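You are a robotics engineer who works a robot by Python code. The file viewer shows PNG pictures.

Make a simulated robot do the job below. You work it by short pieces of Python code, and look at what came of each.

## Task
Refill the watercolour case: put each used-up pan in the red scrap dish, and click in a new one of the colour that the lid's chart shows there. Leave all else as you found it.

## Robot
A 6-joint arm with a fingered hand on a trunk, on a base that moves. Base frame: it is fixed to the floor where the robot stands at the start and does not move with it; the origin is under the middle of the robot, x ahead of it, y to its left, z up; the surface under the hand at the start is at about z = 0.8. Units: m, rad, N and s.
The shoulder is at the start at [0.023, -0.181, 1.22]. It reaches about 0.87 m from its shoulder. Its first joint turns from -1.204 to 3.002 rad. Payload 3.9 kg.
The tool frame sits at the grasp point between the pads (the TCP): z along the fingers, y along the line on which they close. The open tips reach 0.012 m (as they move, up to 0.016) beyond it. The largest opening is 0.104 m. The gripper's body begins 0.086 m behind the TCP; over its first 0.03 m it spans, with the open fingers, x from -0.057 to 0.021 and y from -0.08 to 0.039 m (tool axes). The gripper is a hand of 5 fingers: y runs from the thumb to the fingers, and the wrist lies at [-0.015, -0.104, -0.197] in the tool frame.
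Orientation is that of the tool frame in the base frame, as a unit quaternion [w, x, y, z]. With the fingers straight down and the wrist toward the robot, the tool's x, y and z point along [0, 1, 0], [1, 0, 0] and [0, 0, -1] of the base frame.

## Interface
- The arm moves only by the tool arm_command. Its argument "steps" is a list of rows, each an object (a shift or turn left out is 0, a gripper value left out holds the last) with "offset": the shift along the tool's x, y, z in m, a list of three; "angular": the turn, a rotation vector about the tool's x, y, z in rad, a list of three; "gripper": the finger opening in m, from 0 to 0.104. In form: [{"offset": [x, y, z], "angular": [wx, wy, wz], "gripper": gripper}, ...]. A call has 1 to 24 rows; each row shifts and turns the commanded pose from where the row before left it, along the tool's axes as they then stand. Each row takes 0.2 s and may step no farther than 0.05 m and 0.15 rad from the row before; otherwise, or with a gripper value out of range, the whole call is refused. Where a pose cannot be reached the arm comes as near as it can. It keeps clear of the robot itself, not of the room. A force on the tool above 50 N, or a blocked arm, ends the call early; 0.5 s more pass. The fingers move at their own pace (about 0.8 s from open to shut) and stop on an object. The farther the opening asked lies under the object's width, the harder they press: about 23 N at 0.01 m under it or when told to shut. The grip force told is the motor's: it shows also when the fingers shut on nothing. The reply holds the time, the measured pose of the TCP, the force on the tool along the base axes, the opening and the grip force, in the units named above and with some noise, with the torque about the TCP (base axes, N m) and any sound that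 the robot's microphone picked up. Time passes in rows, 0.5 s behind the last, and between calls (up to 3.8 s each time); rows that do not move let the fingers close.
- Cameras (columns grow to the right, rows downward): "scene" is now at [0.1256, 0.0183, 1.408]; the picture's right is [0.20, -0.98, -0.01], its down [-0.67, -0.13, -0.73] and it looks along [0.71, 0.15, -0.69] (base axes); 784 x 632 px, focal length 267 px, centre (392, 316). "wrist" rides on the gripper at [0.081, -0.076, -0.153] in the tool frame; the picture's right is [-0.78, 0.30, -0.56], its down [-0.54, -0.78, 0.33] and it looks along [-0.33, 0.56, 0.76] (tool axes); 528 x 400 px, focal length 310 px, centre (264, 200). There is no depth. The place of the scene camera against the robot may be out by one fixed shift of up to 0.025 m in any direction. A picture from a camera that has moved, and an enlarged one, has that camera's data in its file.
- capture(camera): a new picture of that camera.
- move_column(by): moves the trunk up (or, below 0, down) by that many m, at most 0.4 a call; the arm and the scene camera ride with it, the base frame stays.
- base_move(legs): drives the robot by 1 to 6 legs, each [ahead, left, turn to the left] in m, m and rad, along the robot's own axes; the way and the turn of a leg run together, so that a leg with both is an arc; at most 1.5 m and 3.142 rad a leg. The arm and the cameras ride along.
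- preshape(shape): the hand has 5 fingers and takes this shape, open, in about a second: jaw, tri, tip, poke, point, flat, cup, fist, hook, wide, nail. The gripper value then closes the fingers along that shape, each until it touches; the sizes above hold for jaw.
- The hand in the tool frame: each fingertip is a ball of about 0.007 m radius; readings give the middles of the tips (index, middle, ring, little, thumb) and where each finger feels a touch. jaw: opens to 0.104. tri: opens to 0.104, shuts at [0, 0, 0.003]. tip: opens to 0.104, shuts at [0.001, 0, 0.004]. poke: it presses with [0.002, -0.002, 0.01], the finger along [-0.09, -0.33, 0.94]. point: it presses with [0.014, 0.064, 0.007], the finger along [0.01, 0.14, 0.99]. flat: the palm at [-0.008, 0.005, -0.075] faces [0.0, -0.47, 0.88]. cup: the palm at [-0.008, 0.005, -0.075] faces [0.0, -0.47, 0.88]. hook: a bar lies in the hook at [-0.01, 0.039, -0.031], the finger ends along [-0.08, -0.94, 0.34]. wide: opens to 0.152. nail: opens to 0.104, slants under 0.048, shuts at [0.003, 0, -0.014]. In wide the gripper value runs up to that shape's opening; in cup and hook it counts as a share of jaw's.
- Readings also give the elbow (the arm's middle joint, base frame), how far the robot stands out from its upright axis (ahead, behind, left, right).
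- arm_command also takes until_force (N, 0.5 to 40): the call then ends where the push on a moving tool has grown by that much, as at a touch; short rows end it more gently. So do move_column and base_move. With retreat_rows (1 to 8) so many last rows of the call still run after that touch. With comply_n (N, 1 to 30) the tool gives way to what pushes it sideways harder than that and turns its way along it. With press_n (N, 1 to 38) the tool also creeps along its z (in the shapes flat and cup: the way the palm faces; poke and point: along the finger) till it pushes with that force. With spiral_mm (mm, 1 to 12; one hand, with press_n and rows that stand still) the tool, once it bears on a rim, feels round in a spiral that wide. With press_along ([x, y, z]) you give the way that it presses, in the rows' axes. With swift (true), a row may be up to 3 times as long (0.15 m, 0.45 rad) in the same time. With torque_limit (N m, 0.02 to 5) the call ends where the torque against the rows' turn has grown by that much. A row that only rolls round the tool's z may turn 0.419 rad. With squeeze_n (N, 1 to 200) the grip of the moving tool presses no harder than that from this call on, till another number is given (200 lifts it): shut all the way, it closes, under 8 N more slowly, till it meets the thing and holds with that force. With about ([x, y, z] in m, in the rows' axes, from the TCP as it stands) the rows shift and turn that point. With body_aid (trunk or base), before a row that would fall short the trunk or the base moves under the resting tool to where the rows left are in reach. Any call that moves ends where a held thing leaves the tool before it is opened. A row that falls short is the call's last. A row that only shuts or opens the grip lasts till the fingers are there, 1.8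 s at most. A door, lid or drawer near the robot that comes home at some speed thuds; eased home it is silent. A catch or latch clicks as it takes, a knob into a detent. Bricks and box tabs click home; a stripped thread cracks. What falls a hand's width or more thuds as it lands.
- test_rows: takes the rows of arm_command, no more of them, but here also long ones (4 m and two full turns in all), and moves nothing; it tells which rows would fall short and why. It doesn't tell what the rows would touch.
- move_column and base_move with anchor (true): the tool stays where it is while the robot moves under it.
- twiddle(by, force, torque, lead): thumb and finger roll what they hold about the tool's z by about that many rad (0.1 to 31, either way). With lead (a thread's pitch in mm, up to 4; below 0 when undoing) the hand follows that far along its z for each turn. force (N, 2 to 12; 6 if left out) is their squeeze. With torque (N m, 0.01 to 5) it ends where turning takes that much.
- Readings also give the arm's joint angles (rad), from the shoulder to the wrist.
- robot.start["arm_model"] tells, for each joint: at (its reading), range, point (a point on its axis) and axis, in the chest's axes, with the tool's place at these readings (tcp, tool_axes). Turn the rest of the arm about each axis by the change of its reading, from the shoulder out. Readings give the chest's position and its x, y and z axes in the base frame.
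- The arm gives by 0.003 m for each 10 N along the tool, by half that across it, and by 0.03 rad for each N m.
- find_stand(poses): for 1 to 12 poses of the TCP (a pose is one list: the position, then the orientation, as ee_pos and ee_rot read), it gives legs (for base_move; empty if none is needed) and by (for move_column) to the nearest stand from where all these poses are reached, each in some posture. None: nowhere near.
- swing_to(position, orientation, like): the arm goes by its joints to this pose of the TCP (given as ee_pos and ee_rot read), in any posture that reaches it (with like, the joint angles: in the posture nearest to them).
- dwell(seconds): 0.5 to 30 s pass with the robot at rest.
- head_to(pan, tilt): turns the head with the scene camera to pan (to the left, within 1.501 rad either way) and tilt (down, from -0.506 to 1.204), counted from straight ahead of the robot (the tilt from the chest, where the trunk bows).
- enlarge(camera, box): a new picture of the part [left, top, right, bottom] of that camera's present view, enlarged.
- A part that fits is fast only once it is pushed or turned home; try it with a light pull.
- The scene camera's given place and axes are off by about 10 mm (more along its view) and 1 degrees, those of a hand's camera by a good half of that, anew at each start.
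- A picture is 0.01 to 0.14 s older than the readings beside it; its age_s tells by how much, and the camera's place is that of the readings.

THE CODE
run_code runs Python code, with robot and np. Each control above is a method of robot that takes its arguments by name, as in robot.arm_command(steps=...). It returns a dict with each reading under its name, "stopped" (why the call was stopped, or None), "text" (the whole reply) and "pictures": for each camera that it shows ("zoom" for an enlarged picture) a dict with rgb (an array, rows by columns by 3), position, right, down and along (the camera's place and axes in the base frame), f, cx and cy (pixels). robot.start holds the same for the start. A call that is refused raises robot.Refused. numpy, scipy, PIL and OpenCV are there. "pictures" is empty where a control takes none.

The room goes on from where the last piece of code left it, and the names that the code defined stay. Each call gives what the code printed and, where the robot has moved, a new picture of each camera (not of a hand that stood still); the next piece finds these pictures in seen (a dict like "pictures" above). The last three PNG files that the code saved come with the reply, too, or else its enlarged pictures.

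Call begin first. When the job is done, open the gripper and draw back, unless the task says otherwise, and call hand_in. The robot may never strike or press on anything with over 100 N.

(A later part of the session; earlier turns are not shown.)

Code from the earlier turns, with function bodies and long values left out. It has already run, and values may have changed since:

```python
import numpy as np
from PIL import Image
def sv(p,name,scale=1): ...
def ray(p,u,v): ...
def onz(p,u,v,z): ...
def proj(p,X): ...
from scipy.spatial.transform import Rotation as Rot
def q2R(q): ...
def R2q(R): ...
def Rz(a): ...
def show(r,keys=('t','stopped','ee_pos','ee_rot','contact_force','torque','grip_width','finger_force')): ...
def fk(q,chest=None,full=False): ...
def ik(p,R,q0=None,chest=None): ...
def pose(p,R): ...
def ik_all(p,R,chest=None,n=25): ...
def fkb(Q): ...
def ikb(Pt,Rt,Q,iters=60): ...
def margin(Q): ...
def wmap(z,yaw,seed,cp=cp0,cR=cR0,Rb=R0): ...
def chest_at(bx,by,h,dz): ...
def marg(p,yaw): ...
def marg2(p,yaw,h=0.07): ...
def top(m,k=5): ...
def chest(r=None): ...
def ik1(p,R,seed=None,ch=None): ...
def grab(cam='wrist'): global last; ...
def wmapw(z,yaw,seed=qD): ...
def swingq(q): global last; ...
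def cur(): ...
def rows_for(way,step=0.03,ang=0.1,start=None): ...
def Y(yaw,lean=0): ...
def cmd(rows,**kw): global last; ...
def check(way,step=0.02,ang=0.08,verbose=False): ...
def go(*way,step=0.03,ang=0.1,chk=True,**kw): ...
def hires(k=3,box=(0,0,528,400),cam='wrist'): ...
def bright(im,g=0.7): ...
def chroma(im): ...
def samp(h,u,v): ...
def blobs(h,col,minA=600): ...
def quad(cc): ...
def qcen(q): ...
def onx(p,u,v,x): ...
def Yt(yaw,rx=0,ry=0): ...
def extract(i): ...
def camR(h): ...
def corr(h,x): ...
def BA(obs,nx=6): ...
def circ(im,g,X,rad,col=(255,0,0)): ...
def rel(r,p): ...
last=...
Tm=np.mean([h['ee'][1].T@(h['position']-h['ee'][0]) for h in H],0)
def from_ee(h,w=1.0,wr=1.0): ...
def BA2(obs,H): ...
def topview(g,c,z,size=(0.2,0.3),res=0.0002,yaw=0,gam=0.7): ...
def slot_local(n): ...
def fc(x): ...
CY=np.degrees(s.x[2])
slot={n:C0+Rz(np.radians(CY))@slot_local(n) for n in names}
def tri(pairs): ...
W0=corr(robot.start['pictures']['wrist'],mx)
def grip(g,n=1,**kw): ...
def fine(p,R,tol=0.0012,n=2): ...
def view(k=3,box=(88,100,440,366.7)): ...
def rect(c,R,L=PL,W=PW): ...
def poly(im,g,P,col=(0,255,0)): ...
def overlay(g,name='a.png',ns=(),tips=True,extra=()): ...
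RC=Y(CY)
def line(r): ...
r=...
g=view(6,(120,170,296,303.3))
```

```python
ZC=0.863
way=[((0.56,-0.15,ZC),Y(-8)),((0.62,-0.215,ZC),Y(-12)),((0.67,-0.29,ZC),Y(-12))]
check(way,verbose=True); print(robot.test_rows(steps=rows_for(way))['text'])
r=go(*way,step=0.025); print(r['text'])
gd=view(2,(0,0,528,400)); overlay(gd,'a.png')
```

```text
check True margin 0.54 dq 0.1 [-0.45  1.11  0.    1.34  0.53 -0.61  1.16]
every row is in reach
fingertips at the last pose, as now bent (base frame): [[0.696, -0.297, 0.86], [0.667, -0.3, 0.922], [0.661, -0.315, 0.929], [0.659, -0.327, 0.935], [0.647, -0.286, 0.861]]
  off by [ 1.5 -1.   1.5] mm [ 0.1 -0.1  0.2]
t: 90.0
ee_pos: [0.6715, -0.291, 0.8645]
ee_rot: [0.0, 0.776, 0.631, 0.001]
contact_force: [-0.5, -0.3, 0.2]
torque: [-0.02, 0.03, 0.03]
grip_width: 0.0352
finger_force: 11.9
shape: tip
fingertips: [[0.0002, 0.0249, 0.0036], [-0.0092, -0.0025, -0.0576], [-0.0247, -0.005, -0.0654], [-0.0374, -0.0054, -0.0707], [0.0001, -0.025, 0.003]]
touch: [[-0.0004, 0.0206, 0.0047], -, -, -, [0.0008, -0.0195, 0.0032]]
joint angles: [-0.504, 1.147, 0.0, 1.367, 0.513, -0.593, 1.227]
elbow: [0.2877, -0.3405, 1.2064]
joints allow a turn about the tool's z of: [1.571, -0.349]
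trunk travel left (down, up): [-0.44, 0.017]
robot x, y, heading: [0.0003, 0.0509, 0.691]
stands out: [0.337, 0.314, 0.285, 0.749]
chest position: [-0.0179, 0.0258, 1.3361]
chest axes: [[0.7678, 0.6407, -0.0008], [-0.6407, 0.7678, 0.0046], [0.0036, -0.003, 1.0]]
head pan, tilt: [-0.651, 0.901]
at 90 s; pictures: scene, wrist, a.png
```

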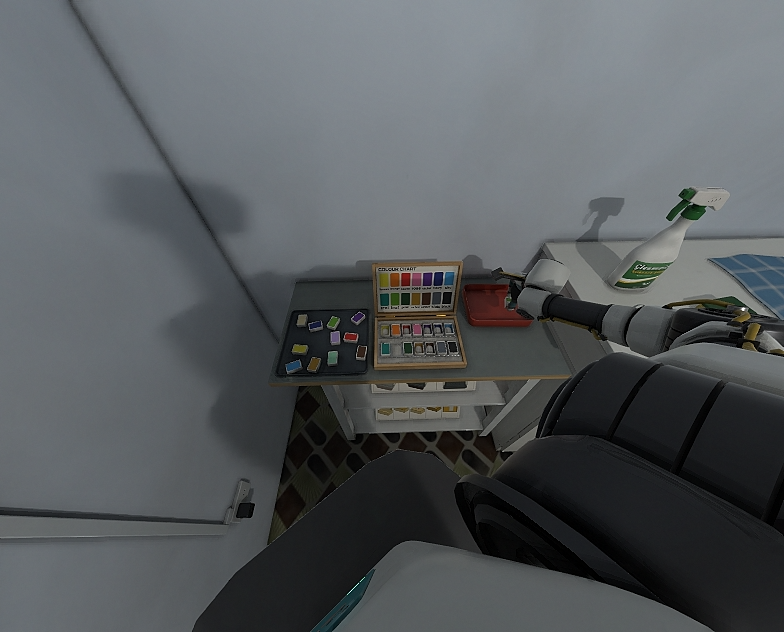

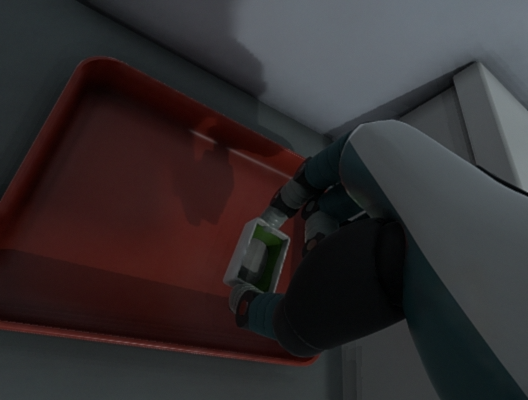

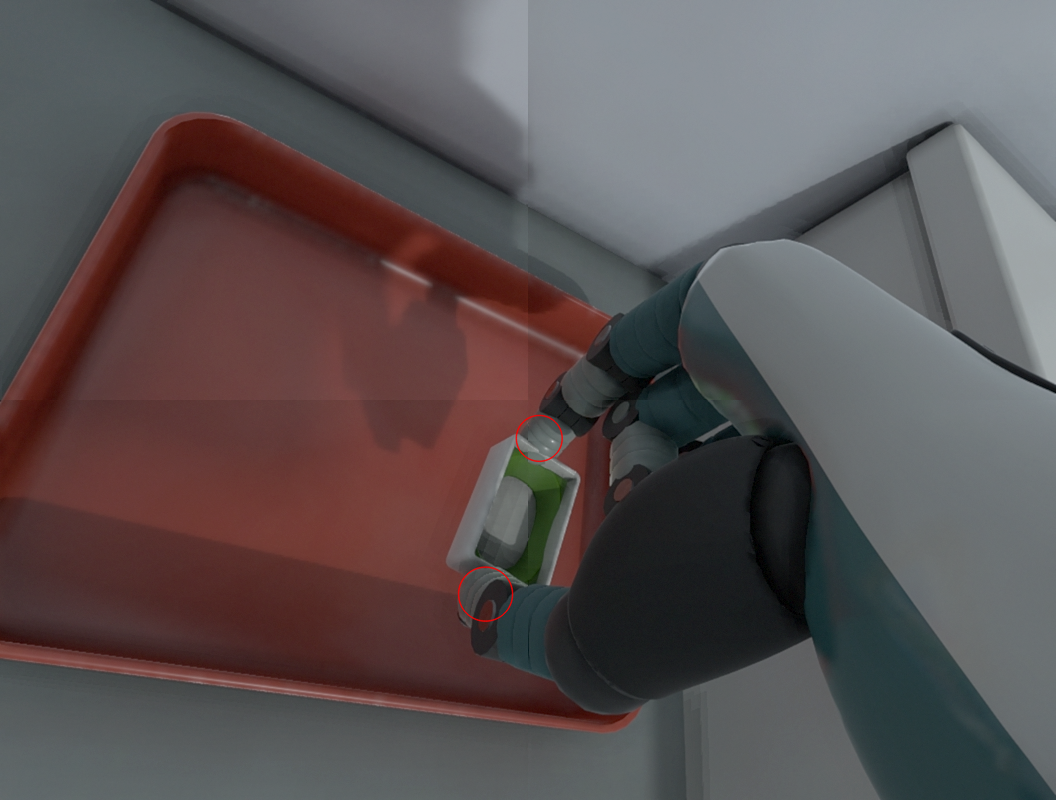

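```python
print(tri([(W0,168.5,81),(gd,185,115)]),tri([(W0,233,230),(gd,622,728)]))
for z in [0.825,0.83,0.835]:
    print(z,'near',[onz(gd,u,v,z).round(3).tolist()[:2] for u,v in [(0,652),(590,727)]],[onz(W0,u,v,z).round(3).tolist()[:2] for u,v in [(125,165),(222,227)]])
    print(z,'far',[onz(gd,u,v,z).round(3).tolist()[:2] for u,v in [(240,122),(600,311)]],[onz(W0,u,v,z).round(3).tolist()[:2] for u,v in [(180,85),(266,146)]])
    print(z,'left',[onz(gd,u,v,z).round(3).tolist()[:2] for u,v in [(152,140),(3,400)]],[onz(W0,u,v,z).round(3).tolist()[:2] for u,v in [(163,87),(119,145)]],'right',[onz(W0,u,v,z).round(3).tolist()[:2] for u,v in [(270,160),(243,223)]])
print('wall/table',[onz(gd,u,v,0.80).round(3).tolist() for u,v in [(150,2),(660,275)]])
```

```text
(array([ 0.80438504, -0.16257111,  0.79284637]), [0.7, 3.4]) (array([ 0.62021317, -0.36094875,  0.82611868]), [3.4, 15.0])
0.825 near [[0.617, -0.191], [0.622, -0.353]] [[0.614, -0.19], [0.611, -0.341]]
0.825 far [[0.784, -0.184], [0.788, -0.341]] [[0.783, -0.183], [0.791, -0.353]]
0.825 left [[0.76, -0.166], [0.669, -0.168]] [[0.759, -0.166], [0.634, -0.17]] right [[0.77, -0.37], [0.635, -0.368]]
0.83 near [[0.617, -0.192], [0.622, -0.349]] [[0.611, -0.19], [0.609, -0.339]]
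0.83 far [[0.779, -0.185], [0.783, -0.337]] [[0.778, -0.183], [0.786, -0.351]]
0.83 left [[0.756, -0.167], [0.668, -0.169]] [[0.754, -0.167], [0.631, -0.17]] right [[0.766, -0.368], [0.632, -0.366]]
0.835 near [[0.617, -0.192], [0.622, -0.345]] [[0.609, -0.191], [0.606, -0.337]]
0.835 far [[0.774, -0.185], [0.779, -0.334]] [[0.774, -0.184], [0.781, -0.349]]
0.835 left [[0.752, -0.168], [0.666, -0.17]] [[0.75, -0.167], [0.628, -0.171]] right [[0.761, -0.366], [0.629, -0.364]]
wall/table [[0.838, -0.137, 0.8], [0.86, -0.4, 0.8]]
at 90 s; pictures: none, as the robot has not moved
```

```python
spots=[((0.724,-0.328),-5),((0.724,-0.297),-3),((0.722,-0.266),0),((0.668,-0.331),-10),((0.668,-0.301),-10),((0.668,-0.271),-10),((0.667,-0.241),-10),((0.665,-0.211),-8)]
for (x,y),yw in spots:
    way=[((x,y,ZC),Y(yw)),((x,y,0.812),Y(yw))]
    check(way,verbose=True); print(x,y,robot.test_rows(steps=rows_for(way))['text'].splitlines()[0])
```

```text
check True margin 0.55 dq 0.23 [ 0.25  0.88  0.    0.58  0.92 -0.54  0.03]
0.724 -0.328 every row is in reach
check True margin 0.71 dq 0.29 [ 0.16  0.86  0.    0.75  0.81 -0.56  0.19]
0.724 -0.297 every row is in reach
check True margin 0.82 dq 0.29 [ 0.12  0.84  0.    0.86  0.75 -0.59  0.25]
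0.722 -0.266 every row is in reach
check True margin 0.59 dq 0.13 [-0.29  0.96  0.    1.08  0.63 -0.49  0.8 ]
0.668 -0.331 every row is in reach
check True margin 0.63 dq 0.11 [-0.27  0.93  0.    1.14  0.52 -0.55  0.89]
0.668 -0.301 every row is in reach
check True margin 0.69 dq 0.09 [-0.25  0.9   0.    1.2   0.43 -0.62  0.94]
0.668 -0.271 every row is in reach
check True margin 0.71 dq 0.07 [-0.21  0.85  0.    1.25  0.36 -0.68  0.97]
0.667 -0.241 every row is in reach
check True margin 0.71 dq 0.07 [-0.18  0.81  0.    1.29  0.32 -0.73  0.95]
0.665 -0.211 every row is in reach
at 90 s; pictures: scene, wrist
```

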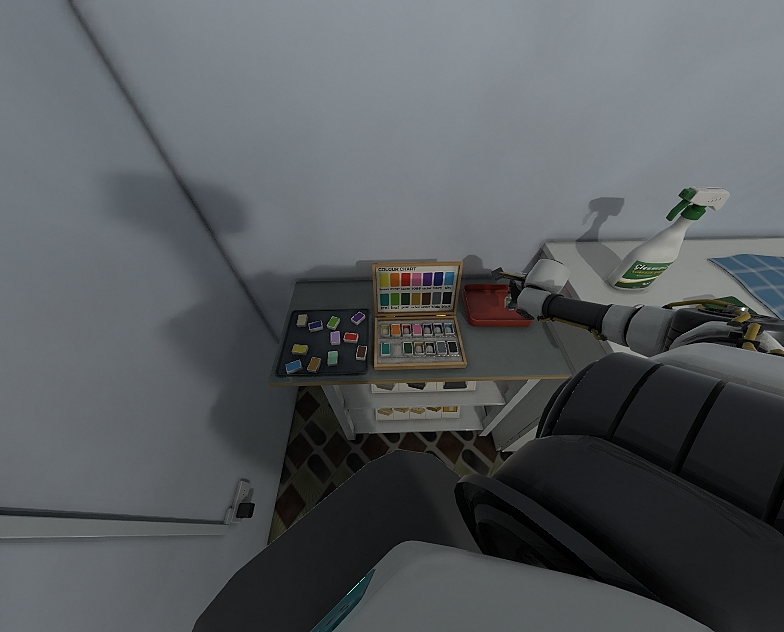

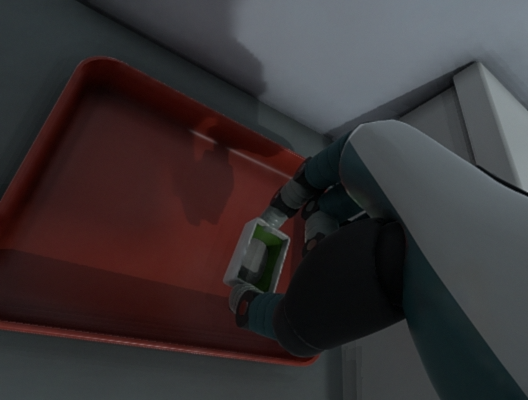

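```python
def put_dish(k):
    (x,y),yw=spots[k]
    go(((x,y,ZC),Y(yw)),step=0.02)
    go(((x,y,0.836),Y(yw)),step=0.01,until_force=4); line(last)
    if not last['stopped']:
        go(((x,y,0.810),Y(yw)),step=0.003,until_force=2); line(last)
    cmd([{'gripper':0.046},{}]); line(last)
    p,R=cur()
    go(((p[0],p[1],ZC),Y(yw)),step=0.012); line(last)
put_dish(0)
g=view(2,(0,0,528,400)); overlay(g,'a.png')
```

```text
93.6 [0.7233, -0.3295, 0.8351] F [-0.7, -0.8, 0.1] w 0.0352 12.2 ['touch: [[-0.0001, 0.0219, 0.0037], -, -, -, [0.0005, -0.0186, 0.0027]]']
STOPPED: stopped in row 9: the force on the tool changed by as much as was asked; the commanded pose now lies on the row's line, as far along as the tool got
  off by [ 1.2 -0.6  7.3] mm [ 0.2 -0.2  0.2]
95.8 [0.7252, -0.3286, 0.8173] F [-0.6, -0.5, 1.3] w 0.0357 12.2 ['touch: [[0.0, 0.0196, 0.0043], -, -, -, [0.0001, -0.02, 0.0034]]']
97.8 [0.7225, -0.3267, 0.8163] F [-0.01, 0.15, 0.47] w 0.0451 0.1 []
  off by [1.3 0.  2.2] mm [-0.1  0.2  0.2]
99.8 [0.7238, -0.3267, 0.8652] F [0.6, -0.8, -0.1] w 0.0455 0.0 []
at 100 s; pictures: scene, wrist, a.png
```

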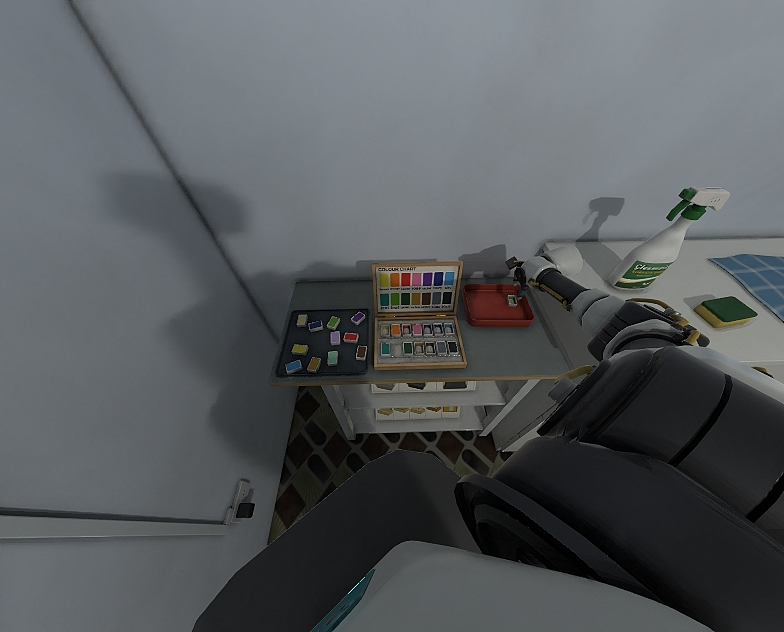

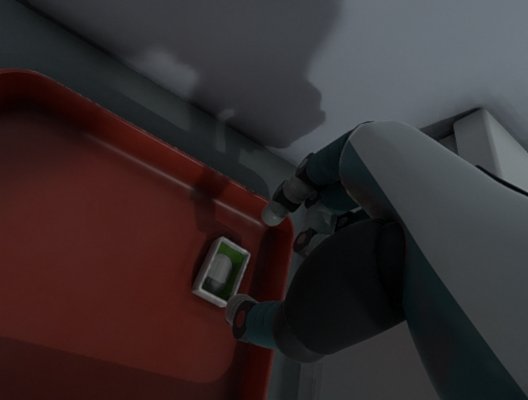

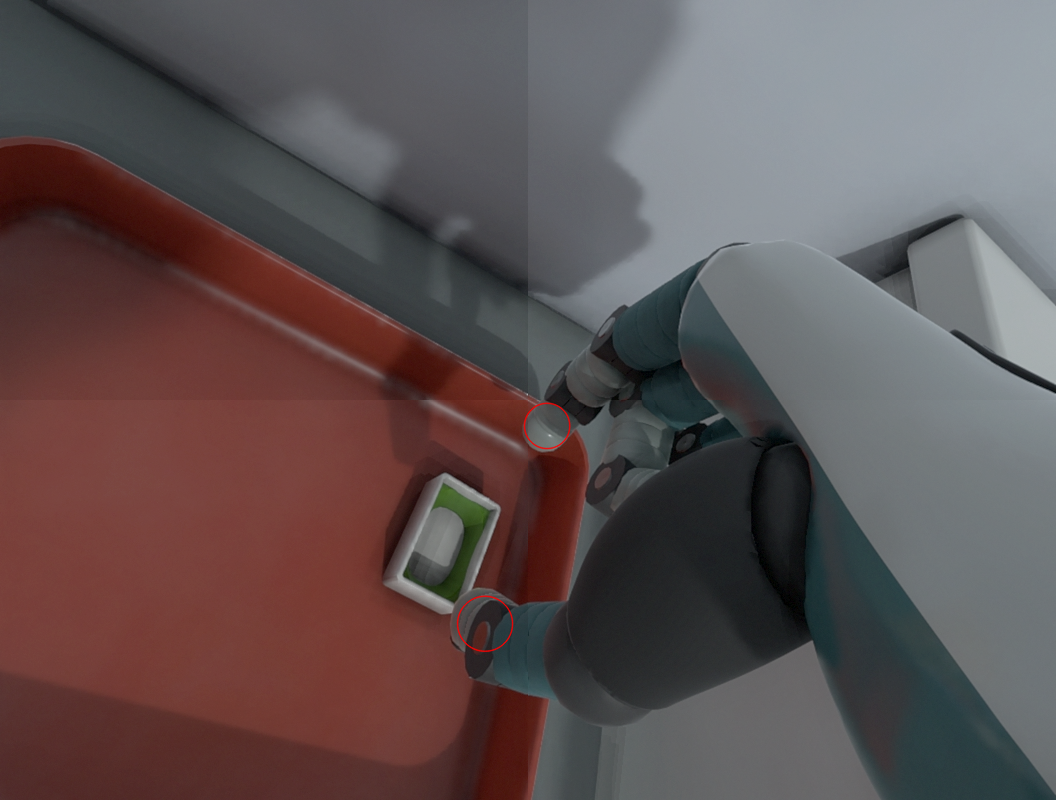

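```python
def back_from_dish():
    go(((0.64,-0.235,ZC),Y(-12)),((0.56,-0.15,ZC),Y(-8)),step=0.03)
def settle_to(p,R,n=2):
    # average two independent pose readings, then correct once
    for i in range(n):
        c=robot.capture(camera='wrist')['pictures']['wrist']; pe,Re=cur()
        est=0.5*(pe+c['position']-Re@Tm); e=np.array(p)-est; rv=Rot.from_matrix(Re.T@R).as_rotvec()
        if np.linalg.norm(e)<0.0009 and np.linalg.norm(rv)<0.006: break
        cmd([{'offset':list(map(float,Re.T@e*(1 if i==0 else 0.7))),'angular':list(map(float,rv))},{}])
def take_used(n):
    s=slot[n]
    grip(0.052)
    go((s+[0,0,ZC-0.83],RC)); go((s+[0,0,0.016],RC),step=0.01); settle_to(s+[0,0,0.016],RC)
    r=cmd([{'offset':[0,0,0.00425]}]*4,until_force=3); line(r)
    if r['stopped']: return False
    r=cmd([{'gripper':0.028},{},{}],squeeze_n=12); line(r)
    if not 0.033<r['grip_width']<0.040: return False
    r=cmd([{'offset':[0,0,-0.0015]}]*6,until_force=14); line(r)
    if r['stopped']: return False
    r=cmd([{'offset':[0,0,-0.0125]}]*2); line(r)
    return 0.033<r['grip_width']<0.040
def to_dish():
    go(((0.56,-0.15,ZC),Y(-8)),((0.62,-0.215,ZC),Y(-12)),((0.66,-0.26,ZC),Y(-10)),step=0.025); line(last)
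back_from_dish(); ok=take_used('ochre'); print(ok)
g=view(); overlay(g,ns=['teal','pine','orange'])
```

```text
108.3 [0.5154, -0.0134, 0.8268] F [0.3, 0.4, -0.5] w 0.0514 0.3 ['touch: [[0.0028, 0.0348, 0.0122], -, -, -, -]']
109.7 [0.5157, -0.0121, 0.829] F [0.08, 0.26, 2.09] w 0.0353 10.7 ['touch: [[0.0001, 0.0211, 0.0046], -, -, -, [0.0, -0.0203, 0.0034]]']
111.2 [0.5164, -0.0118, 0.8379] F [0.4, 0.2, -0.3] w 0.0336 11.9 ['touch: [[0.0008, 0.0209, 0.0042], -, -, -, [0.0009, -0.0199, 0.0021]]', 'heard: pop']
112.0 [0.5145, -0.0115, 0.8622] F [0.0, -0.4, -0.2] w 0.0336 11.8 ['touch: [[0.0012, 0.0196, 0.0044], -, -, -, [0.0004, -0.0198, 0.0035]]']
True
at 112 s; pictures: scene, wrist, a.png
```

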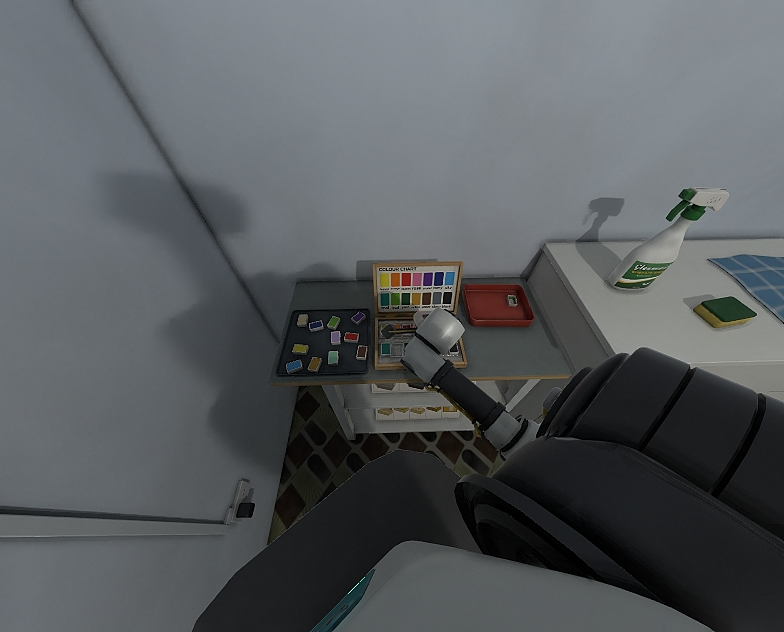

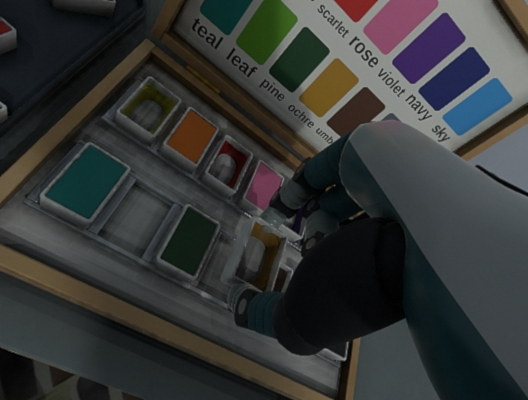

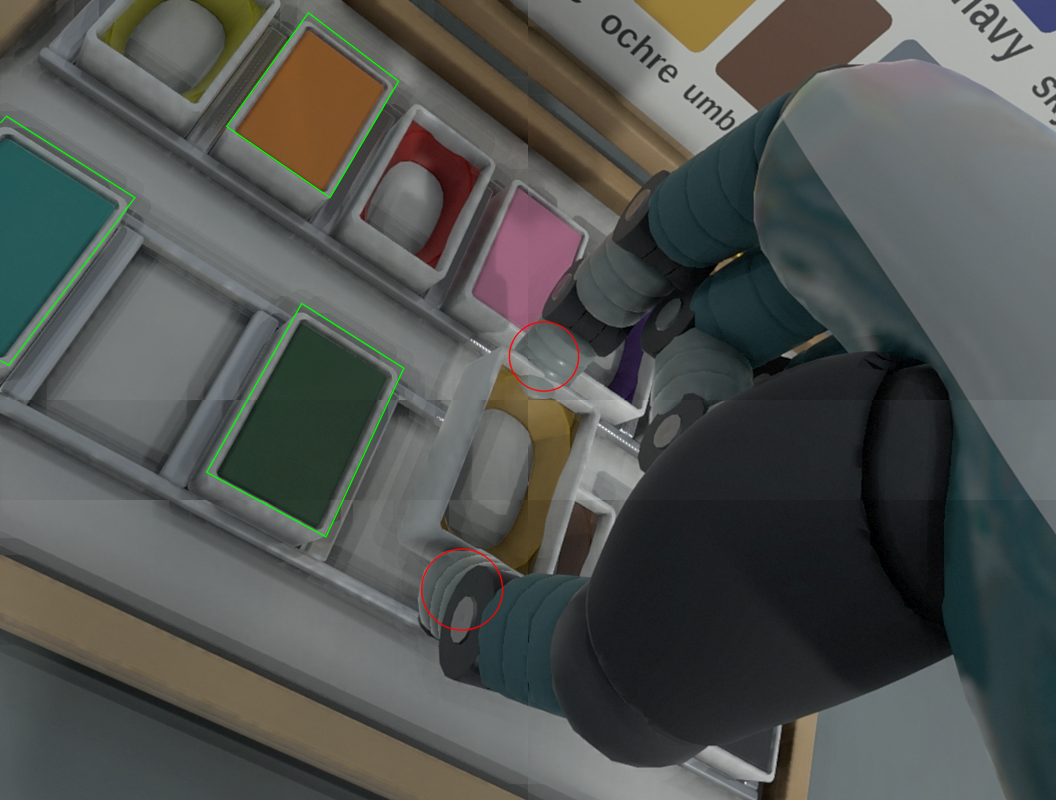

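```python
def take_used(n):
    s=slot[n]
    grip(0.052)
    go((s+[0,0,ZC-0.83],RC)); go((s+[0,0,0.016],RC),step=0.01); settle_to(s+[0,0,0.016],RC)
    r=cmd([{'offset':[0,0,0.004]}]*4,until_force=3); line(r)
    if r['stopped']: return False
    r=cmd([{'gripper':0.028},{},{}],squeeze_n=12); line(r)
    if not 0.031<r['grip_width']<0.040: return False
    r=cmd([{'offset':[0,0,-0.0015]}]*6,until_force=14); line(r)
    if r['stopped']: return False
    r=cmd([{'offset':[0,0,-0.0125]}]*2); line(r)
    return 0.031<r['grip_width']<0.040
to_dish(); put_dish(1); g1=view(2,(0,0,528,400)); overlay(g1,'a.png')
back_from_dish(); ok=take_used('umber'); print(ok)
g=view(); overlay(g,'b.png',ns=['teal','pine','orange'])
```

```text
off by [-0.5 -1.1 -3.1] mm [ 0.3  0.1 -0.4]
115.5 [0.6595, -0.2611, 0.8599] F [0.7, -0.2, 0.5] w 0.0336 11.6 ['touch: [[0.0018, 0.0208, 0.0039], -, -, -, [0.001, -0.0194, 0.0033]]']
  off by [0.6 0.5 2.6] mm [-0.1 -0.4  0.2]
119.2 [0.7244, -0.2972, 0.8367] F [0.6, -0.1, 0.3] w 0.0336 11.8 ['touch: [[0.001, 0.0211, 0.0042], -, -, -, [0.0015, -0.019, 0.0026]]']
STOPPED: stopped in row 8: the force on the tool changed by as much as was asked; the commanded pose now lies on the row's line, as far along as the tool got
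  off by [ 0.1 -1.4  5.8] mm [0.  0.3 0.2]
121.4 [0.7241, -0.2984, 0.8158] F [0.5, 0.5, 1.0] w 0.0336 11.6 ['touch: [[0.0009, 0.0208, 0.0042], -, -, -, [0.0012, -0.0185, 0.003]]']
122.9 [0.724, -0.2986, 0.8153] F [-0.19, 0.0, 0.83] w 0.049 0.2 ['touch: [[0.0025, 0.0362, 0.012], -, -, -, -]']
  off by [-1.3  0.6  2.4] mm [-0.  -0.3 -0.3]
124.2 [0.7227, -0.298, 0.8654] F [0.9, 0.4, -0.5] w 0.0462 0.1 []
  off by [ 1.7  1.5 -1.9] mm [0. 0. 0.]
  off by [-0.9 -0.6  2.3] mm [ 0.   0.  -0.2]
131.8 [0.518, -0.0457, 0.8289] F [-0.9, -0.4, -0.2] w 0.0506 0.1 []
133.3 [0.5179, -0.0459, 0.8288] F [-0.31, 0.05, 0.18] w 0.0357 12.0 ['touch: [[0.0, 0.0183, 0.0035], -, -, -, [-0.0002, -0.0207, 0.003]]']
134.9 [0.5189, -0.0444, 0.8389] F [-0.6, -0.4, 0.4] w 0.0357 11.7 ['touch: [[-0.0007, 0.0192, 0.0039], -, -, -, [0.0, -0.0213, 0.0035]]', 'heard: pop']
135.7 [0.5177, -0.0458, 0.8649] F [-0.7, 0.7, -0.9] w 0.0357 12.0 ['touch: [[0.0, 0.019, 0.0039], -, -, -, [-0.0003, -0.0214, 0.0027]]']
True
at 136 s; pictures: scene, wrist, a.png, b.png
```

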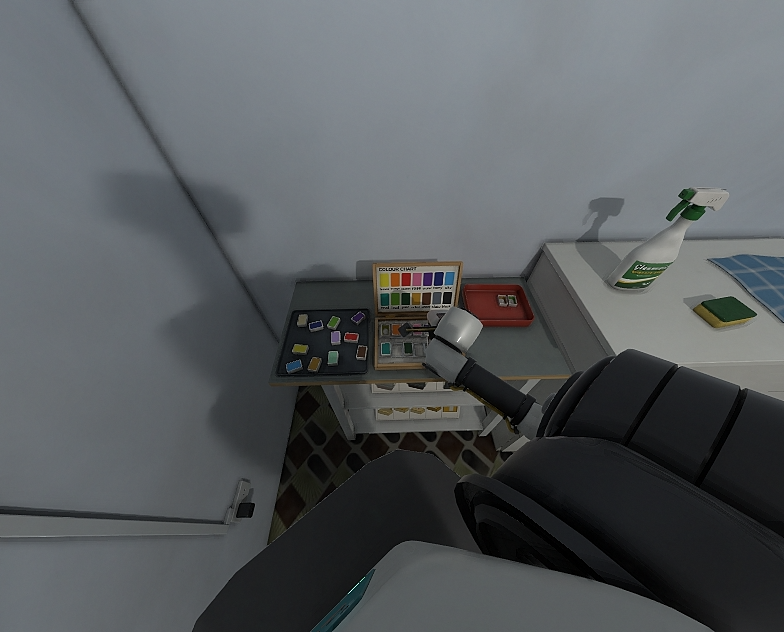

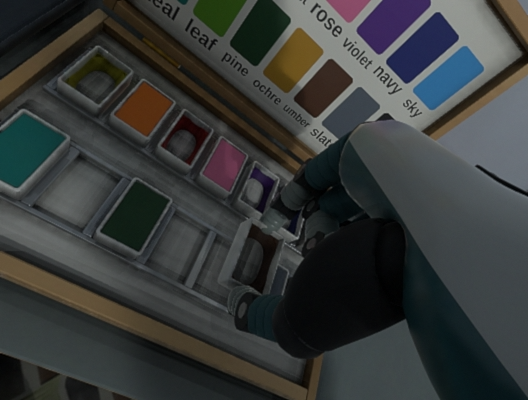

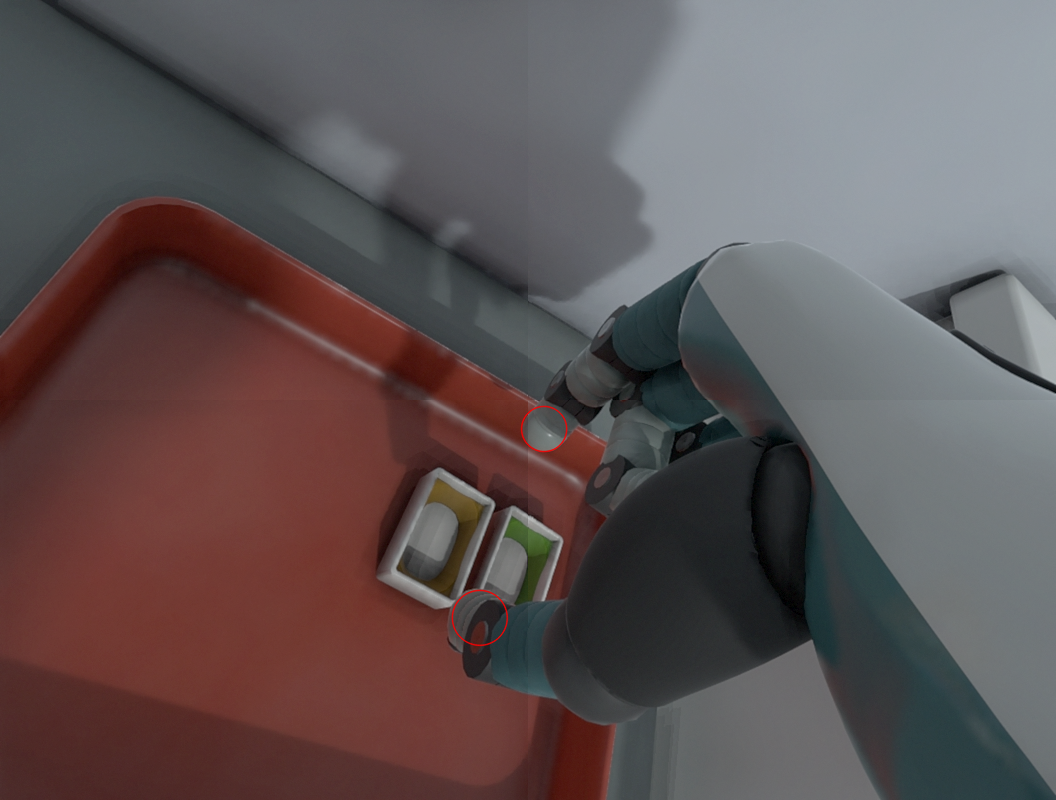

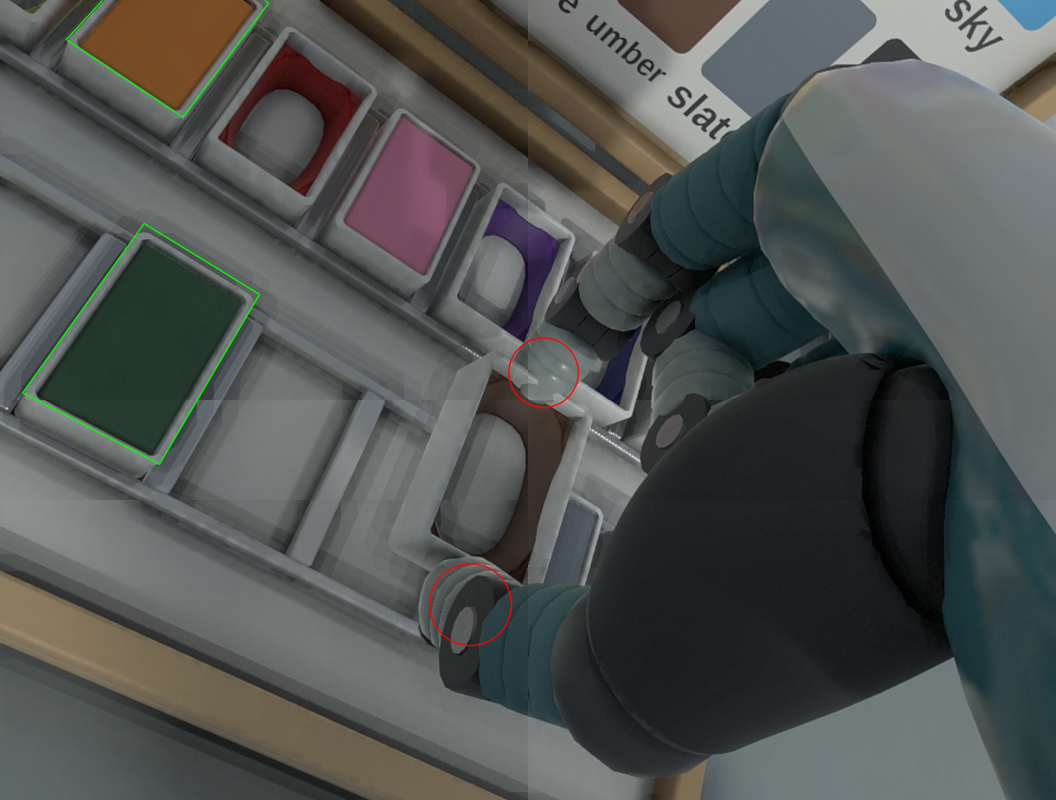

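```python
to_dish(); put_dish(2); g1=view(2,(0,0,528,400)); overlay(g1,'a.png')
back_from_dish(); ok=take_used('violet'); print(ok)
g=view(); overlay(g,'b.png',ns=['teal','pine','orange','rose'])
```

```text
off by [ 1.3  0.3 -2.4] mm [0.  0.2 0.3]
139.0 [0.6613, -0.2597, 0.8606] F [0.3, 0.7, -0.4] w 0.0357 12.6 ['touch: [[-0.0001, 0.0184, 0.0033], -, -, -, [0.0002, -0.021, 0.0027]]']
  off by [-1.9  1.2  1.4] mm [ 0.1  0.2 -0.3]
142.6 [0.7229, -0.266, 0.8358] F [-0.5, -0.4, 0.0] w 0.0357 11.9 ['touch: [[-0.0002, 0.0191, 0.0039], -, -, -, [-0.0005, -0.0209, 0.0025]]']
STOPPED: stopped in row 8: the force on the tool changed by as much as was asked; the commanded pose now lies on the row's line, as far along as the tool got
  off by [2.4 0.2 8.2] mm [ 0.2 -0.2  0.3]
144.7 [0.7244, -0.2658, 0.8182] F [-0.6, 1.2, 1.8] w 0.0357 11.6 ['touch: [[0.0, 0.0197, 0.0033], -, -, -, [0.0003, -0.0214, 0.0028]]']
146.2 [0.7229, -0.2654, 0.8177] F [-0.17, 0.1, 0.34] w 0.0468 0.1 []
147.5 [0.7237, -0.2658, 0.8628] F [0.4, 0.5, -0.4] w 0.0468 0.0 []
155.3 [0.5829, -0.0388, 0.8291] F [0.2, 0.3, -0.6] w 0.051 0.1 []
157.1 [0.5829, -0.0386, 0.8294] F [-0.3, -0.07, 0.28] w 0.0351 12.5 ['touch: [[-0.0003, 0.0207, 0.0045], -, -, -, [0.0001, -0.0202, 0.0032]]']
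158.7 [0.5832, -0.0397, 0.8392] F [0.5, 0.2, -0.4] w 0.0343 11.7 ['touch: [[-0.0003, 0.0205, 0.0044], -, -, -, [-0.0007, -0.019, 0.0027]]', 'heard: pop']
159.5 [0.5836, -0.0397, 0.8633] F [-0.1, 0.4, -0.1] w 0.0343 12.5 ['touch: [[-0.0003, 0.0213, 0.0045], -, -, -, [-0.0001, -0.0188, 0.003]]']
True
at 160 s; pictures: scene, wrist, a.png, b.png
```

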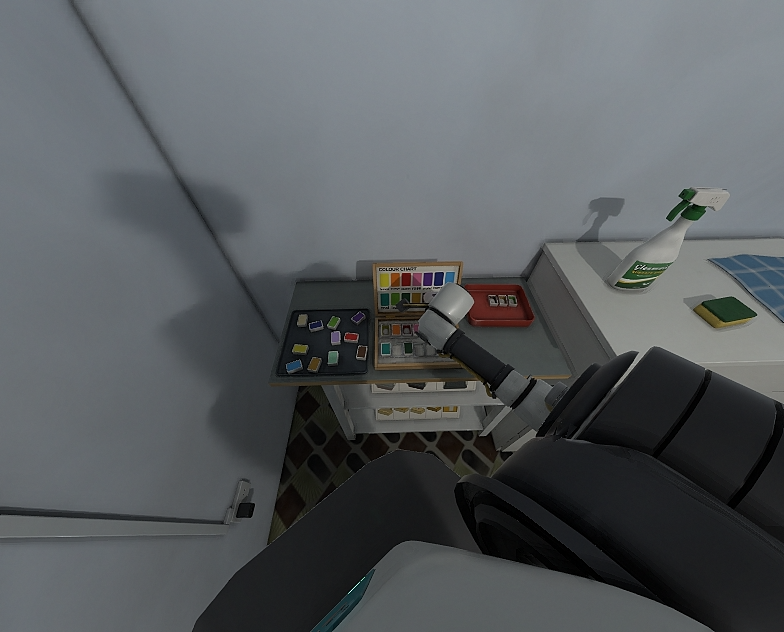

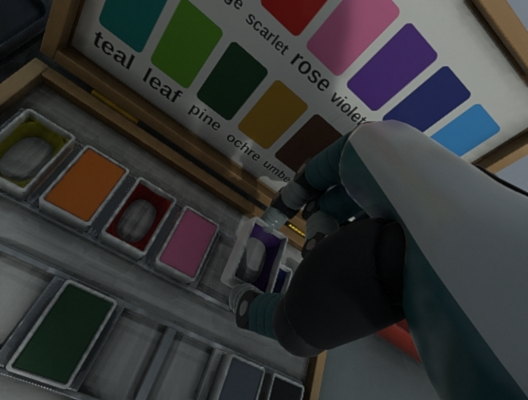

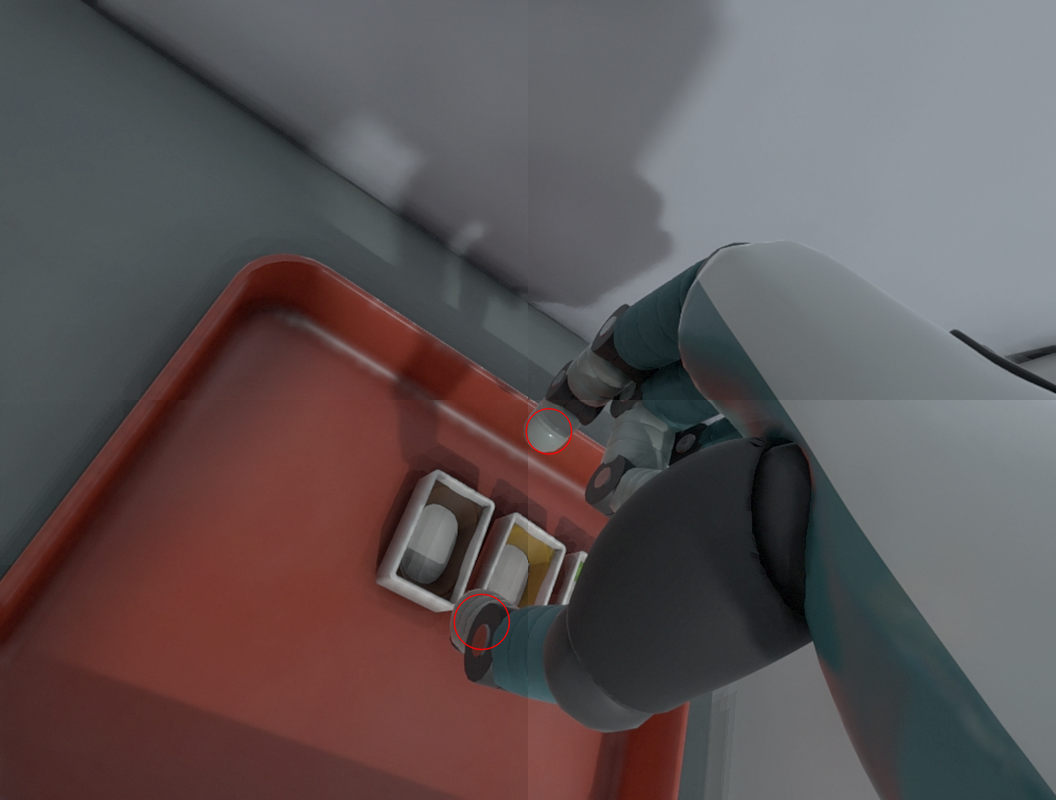

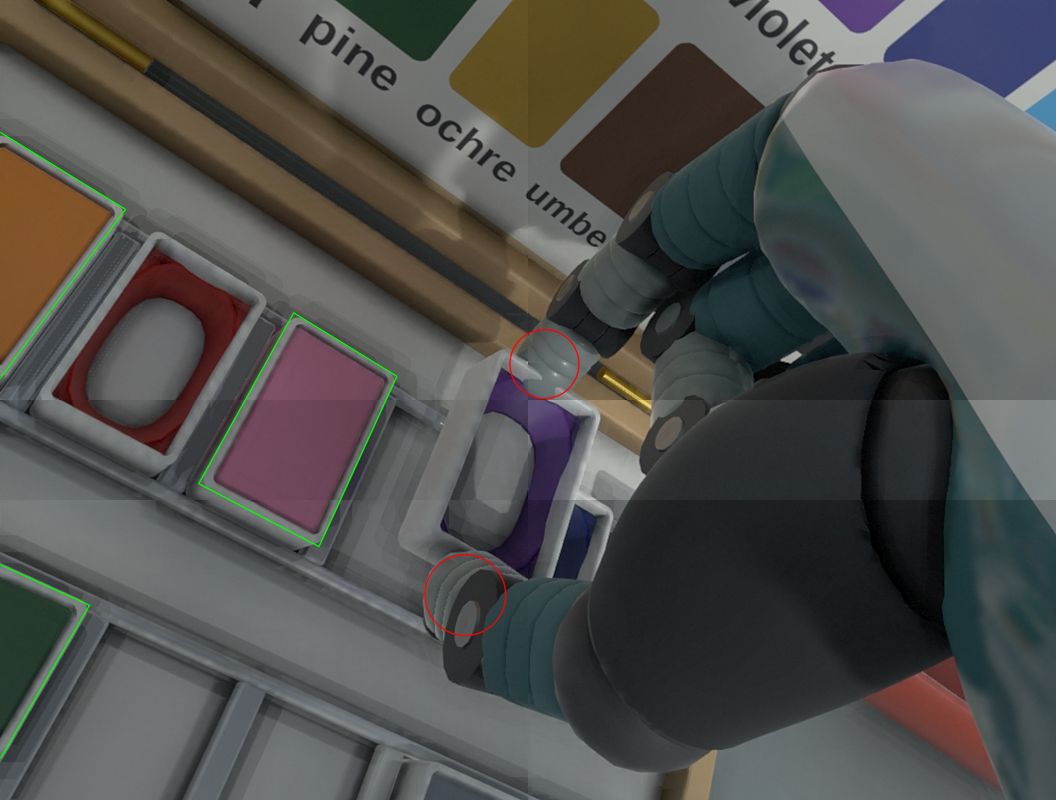

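```python
spots[3:]=[((0.666,-0.333),-8),((0.666,-0.302),-8),((0.665,-0.271),-8),((0.664,-0.240),-8),((0.663,-0.209),-8)]
to_dish(); put_dish(3); g1=view(2,(0,0,528,400)); overlay(g1,'a.png')
back_from_dish(); ok=take_used('navy'); print(ok)
g=view(); overlay(g,'b.png',ns=['teal','pine','orange','rose'])
```

```text
off by [-1.6  0.4  3. ] mm [-0.3  0.   0. ]
163.0 [0.6584, -0.2596, 0.866] F [0.7, -1.1, 0.0] w 0.0352 12.4 ['touch: [[-0.0001, 0.02, 0.0046], -, -, -, [-0.0012, -0.0196, 0.0038]]']
  off by [ 1.4 -0.8 -1.2] mm [-0.  -0.2 -0.1]
166.8 [0.6648, -0.3331, 0.8364] F [0.8, 0.5, 0.0] w 0.0352 12.5 ['touch: [[-0.0004, 0.0205, 0.0035], -, -, -, [-0.0002, -0.0196, 0.0033]]']
STOPPED: stopped in row 9: the force on the tool changed by as much as was asked; the commanded pose now lies on the row's line, as far along as the tool got
  off by [-0.5  0.7  8.2] mm [ 0.2 -0.2 -0. ]
169.0 [0.6655, -0.3323, 0.8182] F [0.9, 0.1, 0.8] w 0.0348 11.9 ['touch: [[0.0005, 0.0199, 0.0038], -, -, -, [-0.0014, -0.0201, 0.003]]']
170.2 [0.6659, -0.332, 0.818] F [0.54, 0.06, 0.37] w 0.0442 0.1 ['touch: [-, -, -, -, [-0.0023, -0.0469, -0.0186]]']
171.5 [0.6657, -0.3316, 0.8633] F [-0.3, -0.2, 0.1] w 0.0464 0.1 []
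  off by [-2.  -1.9 -4.6] mm [-0.3  0.2  0.1]
179.4 [0.5848, -0.0733, 0.8306] F [1.5, 0.2, -0.7] w 0.0518 0.1 []
181.2 [0.5845, -0.0732, 0.8304] F [-0.57, -0.03, -0.07] w 0.0348 11.8 ['touch: [[0.0002, 0.021, 0.004], -, -, -, [-0.0002, -0.019, 0.0025]]']
182.7 [0.5858, -0.0735, 0.838] F [0.3, 0.0, 0.6] w 0.0345 12.0 ['touch: [[-0.0003, 0.0206, 0.0041], -, -, -, [-0.0001, -0.0187, 0.0031]]', 'heard: pop']
183.5 [0.586, -0.0733, 0.8652] F [0.9, 0.0, 0.0] w 0.0345 12.0 ['touch: [[-0.0011, 0.0211, 0.0038], -, -, -, [-0.0003, -0.0192, 0.0029]]']
True
at 184 s; pictures: scene, wrist, a.png, b.png
```

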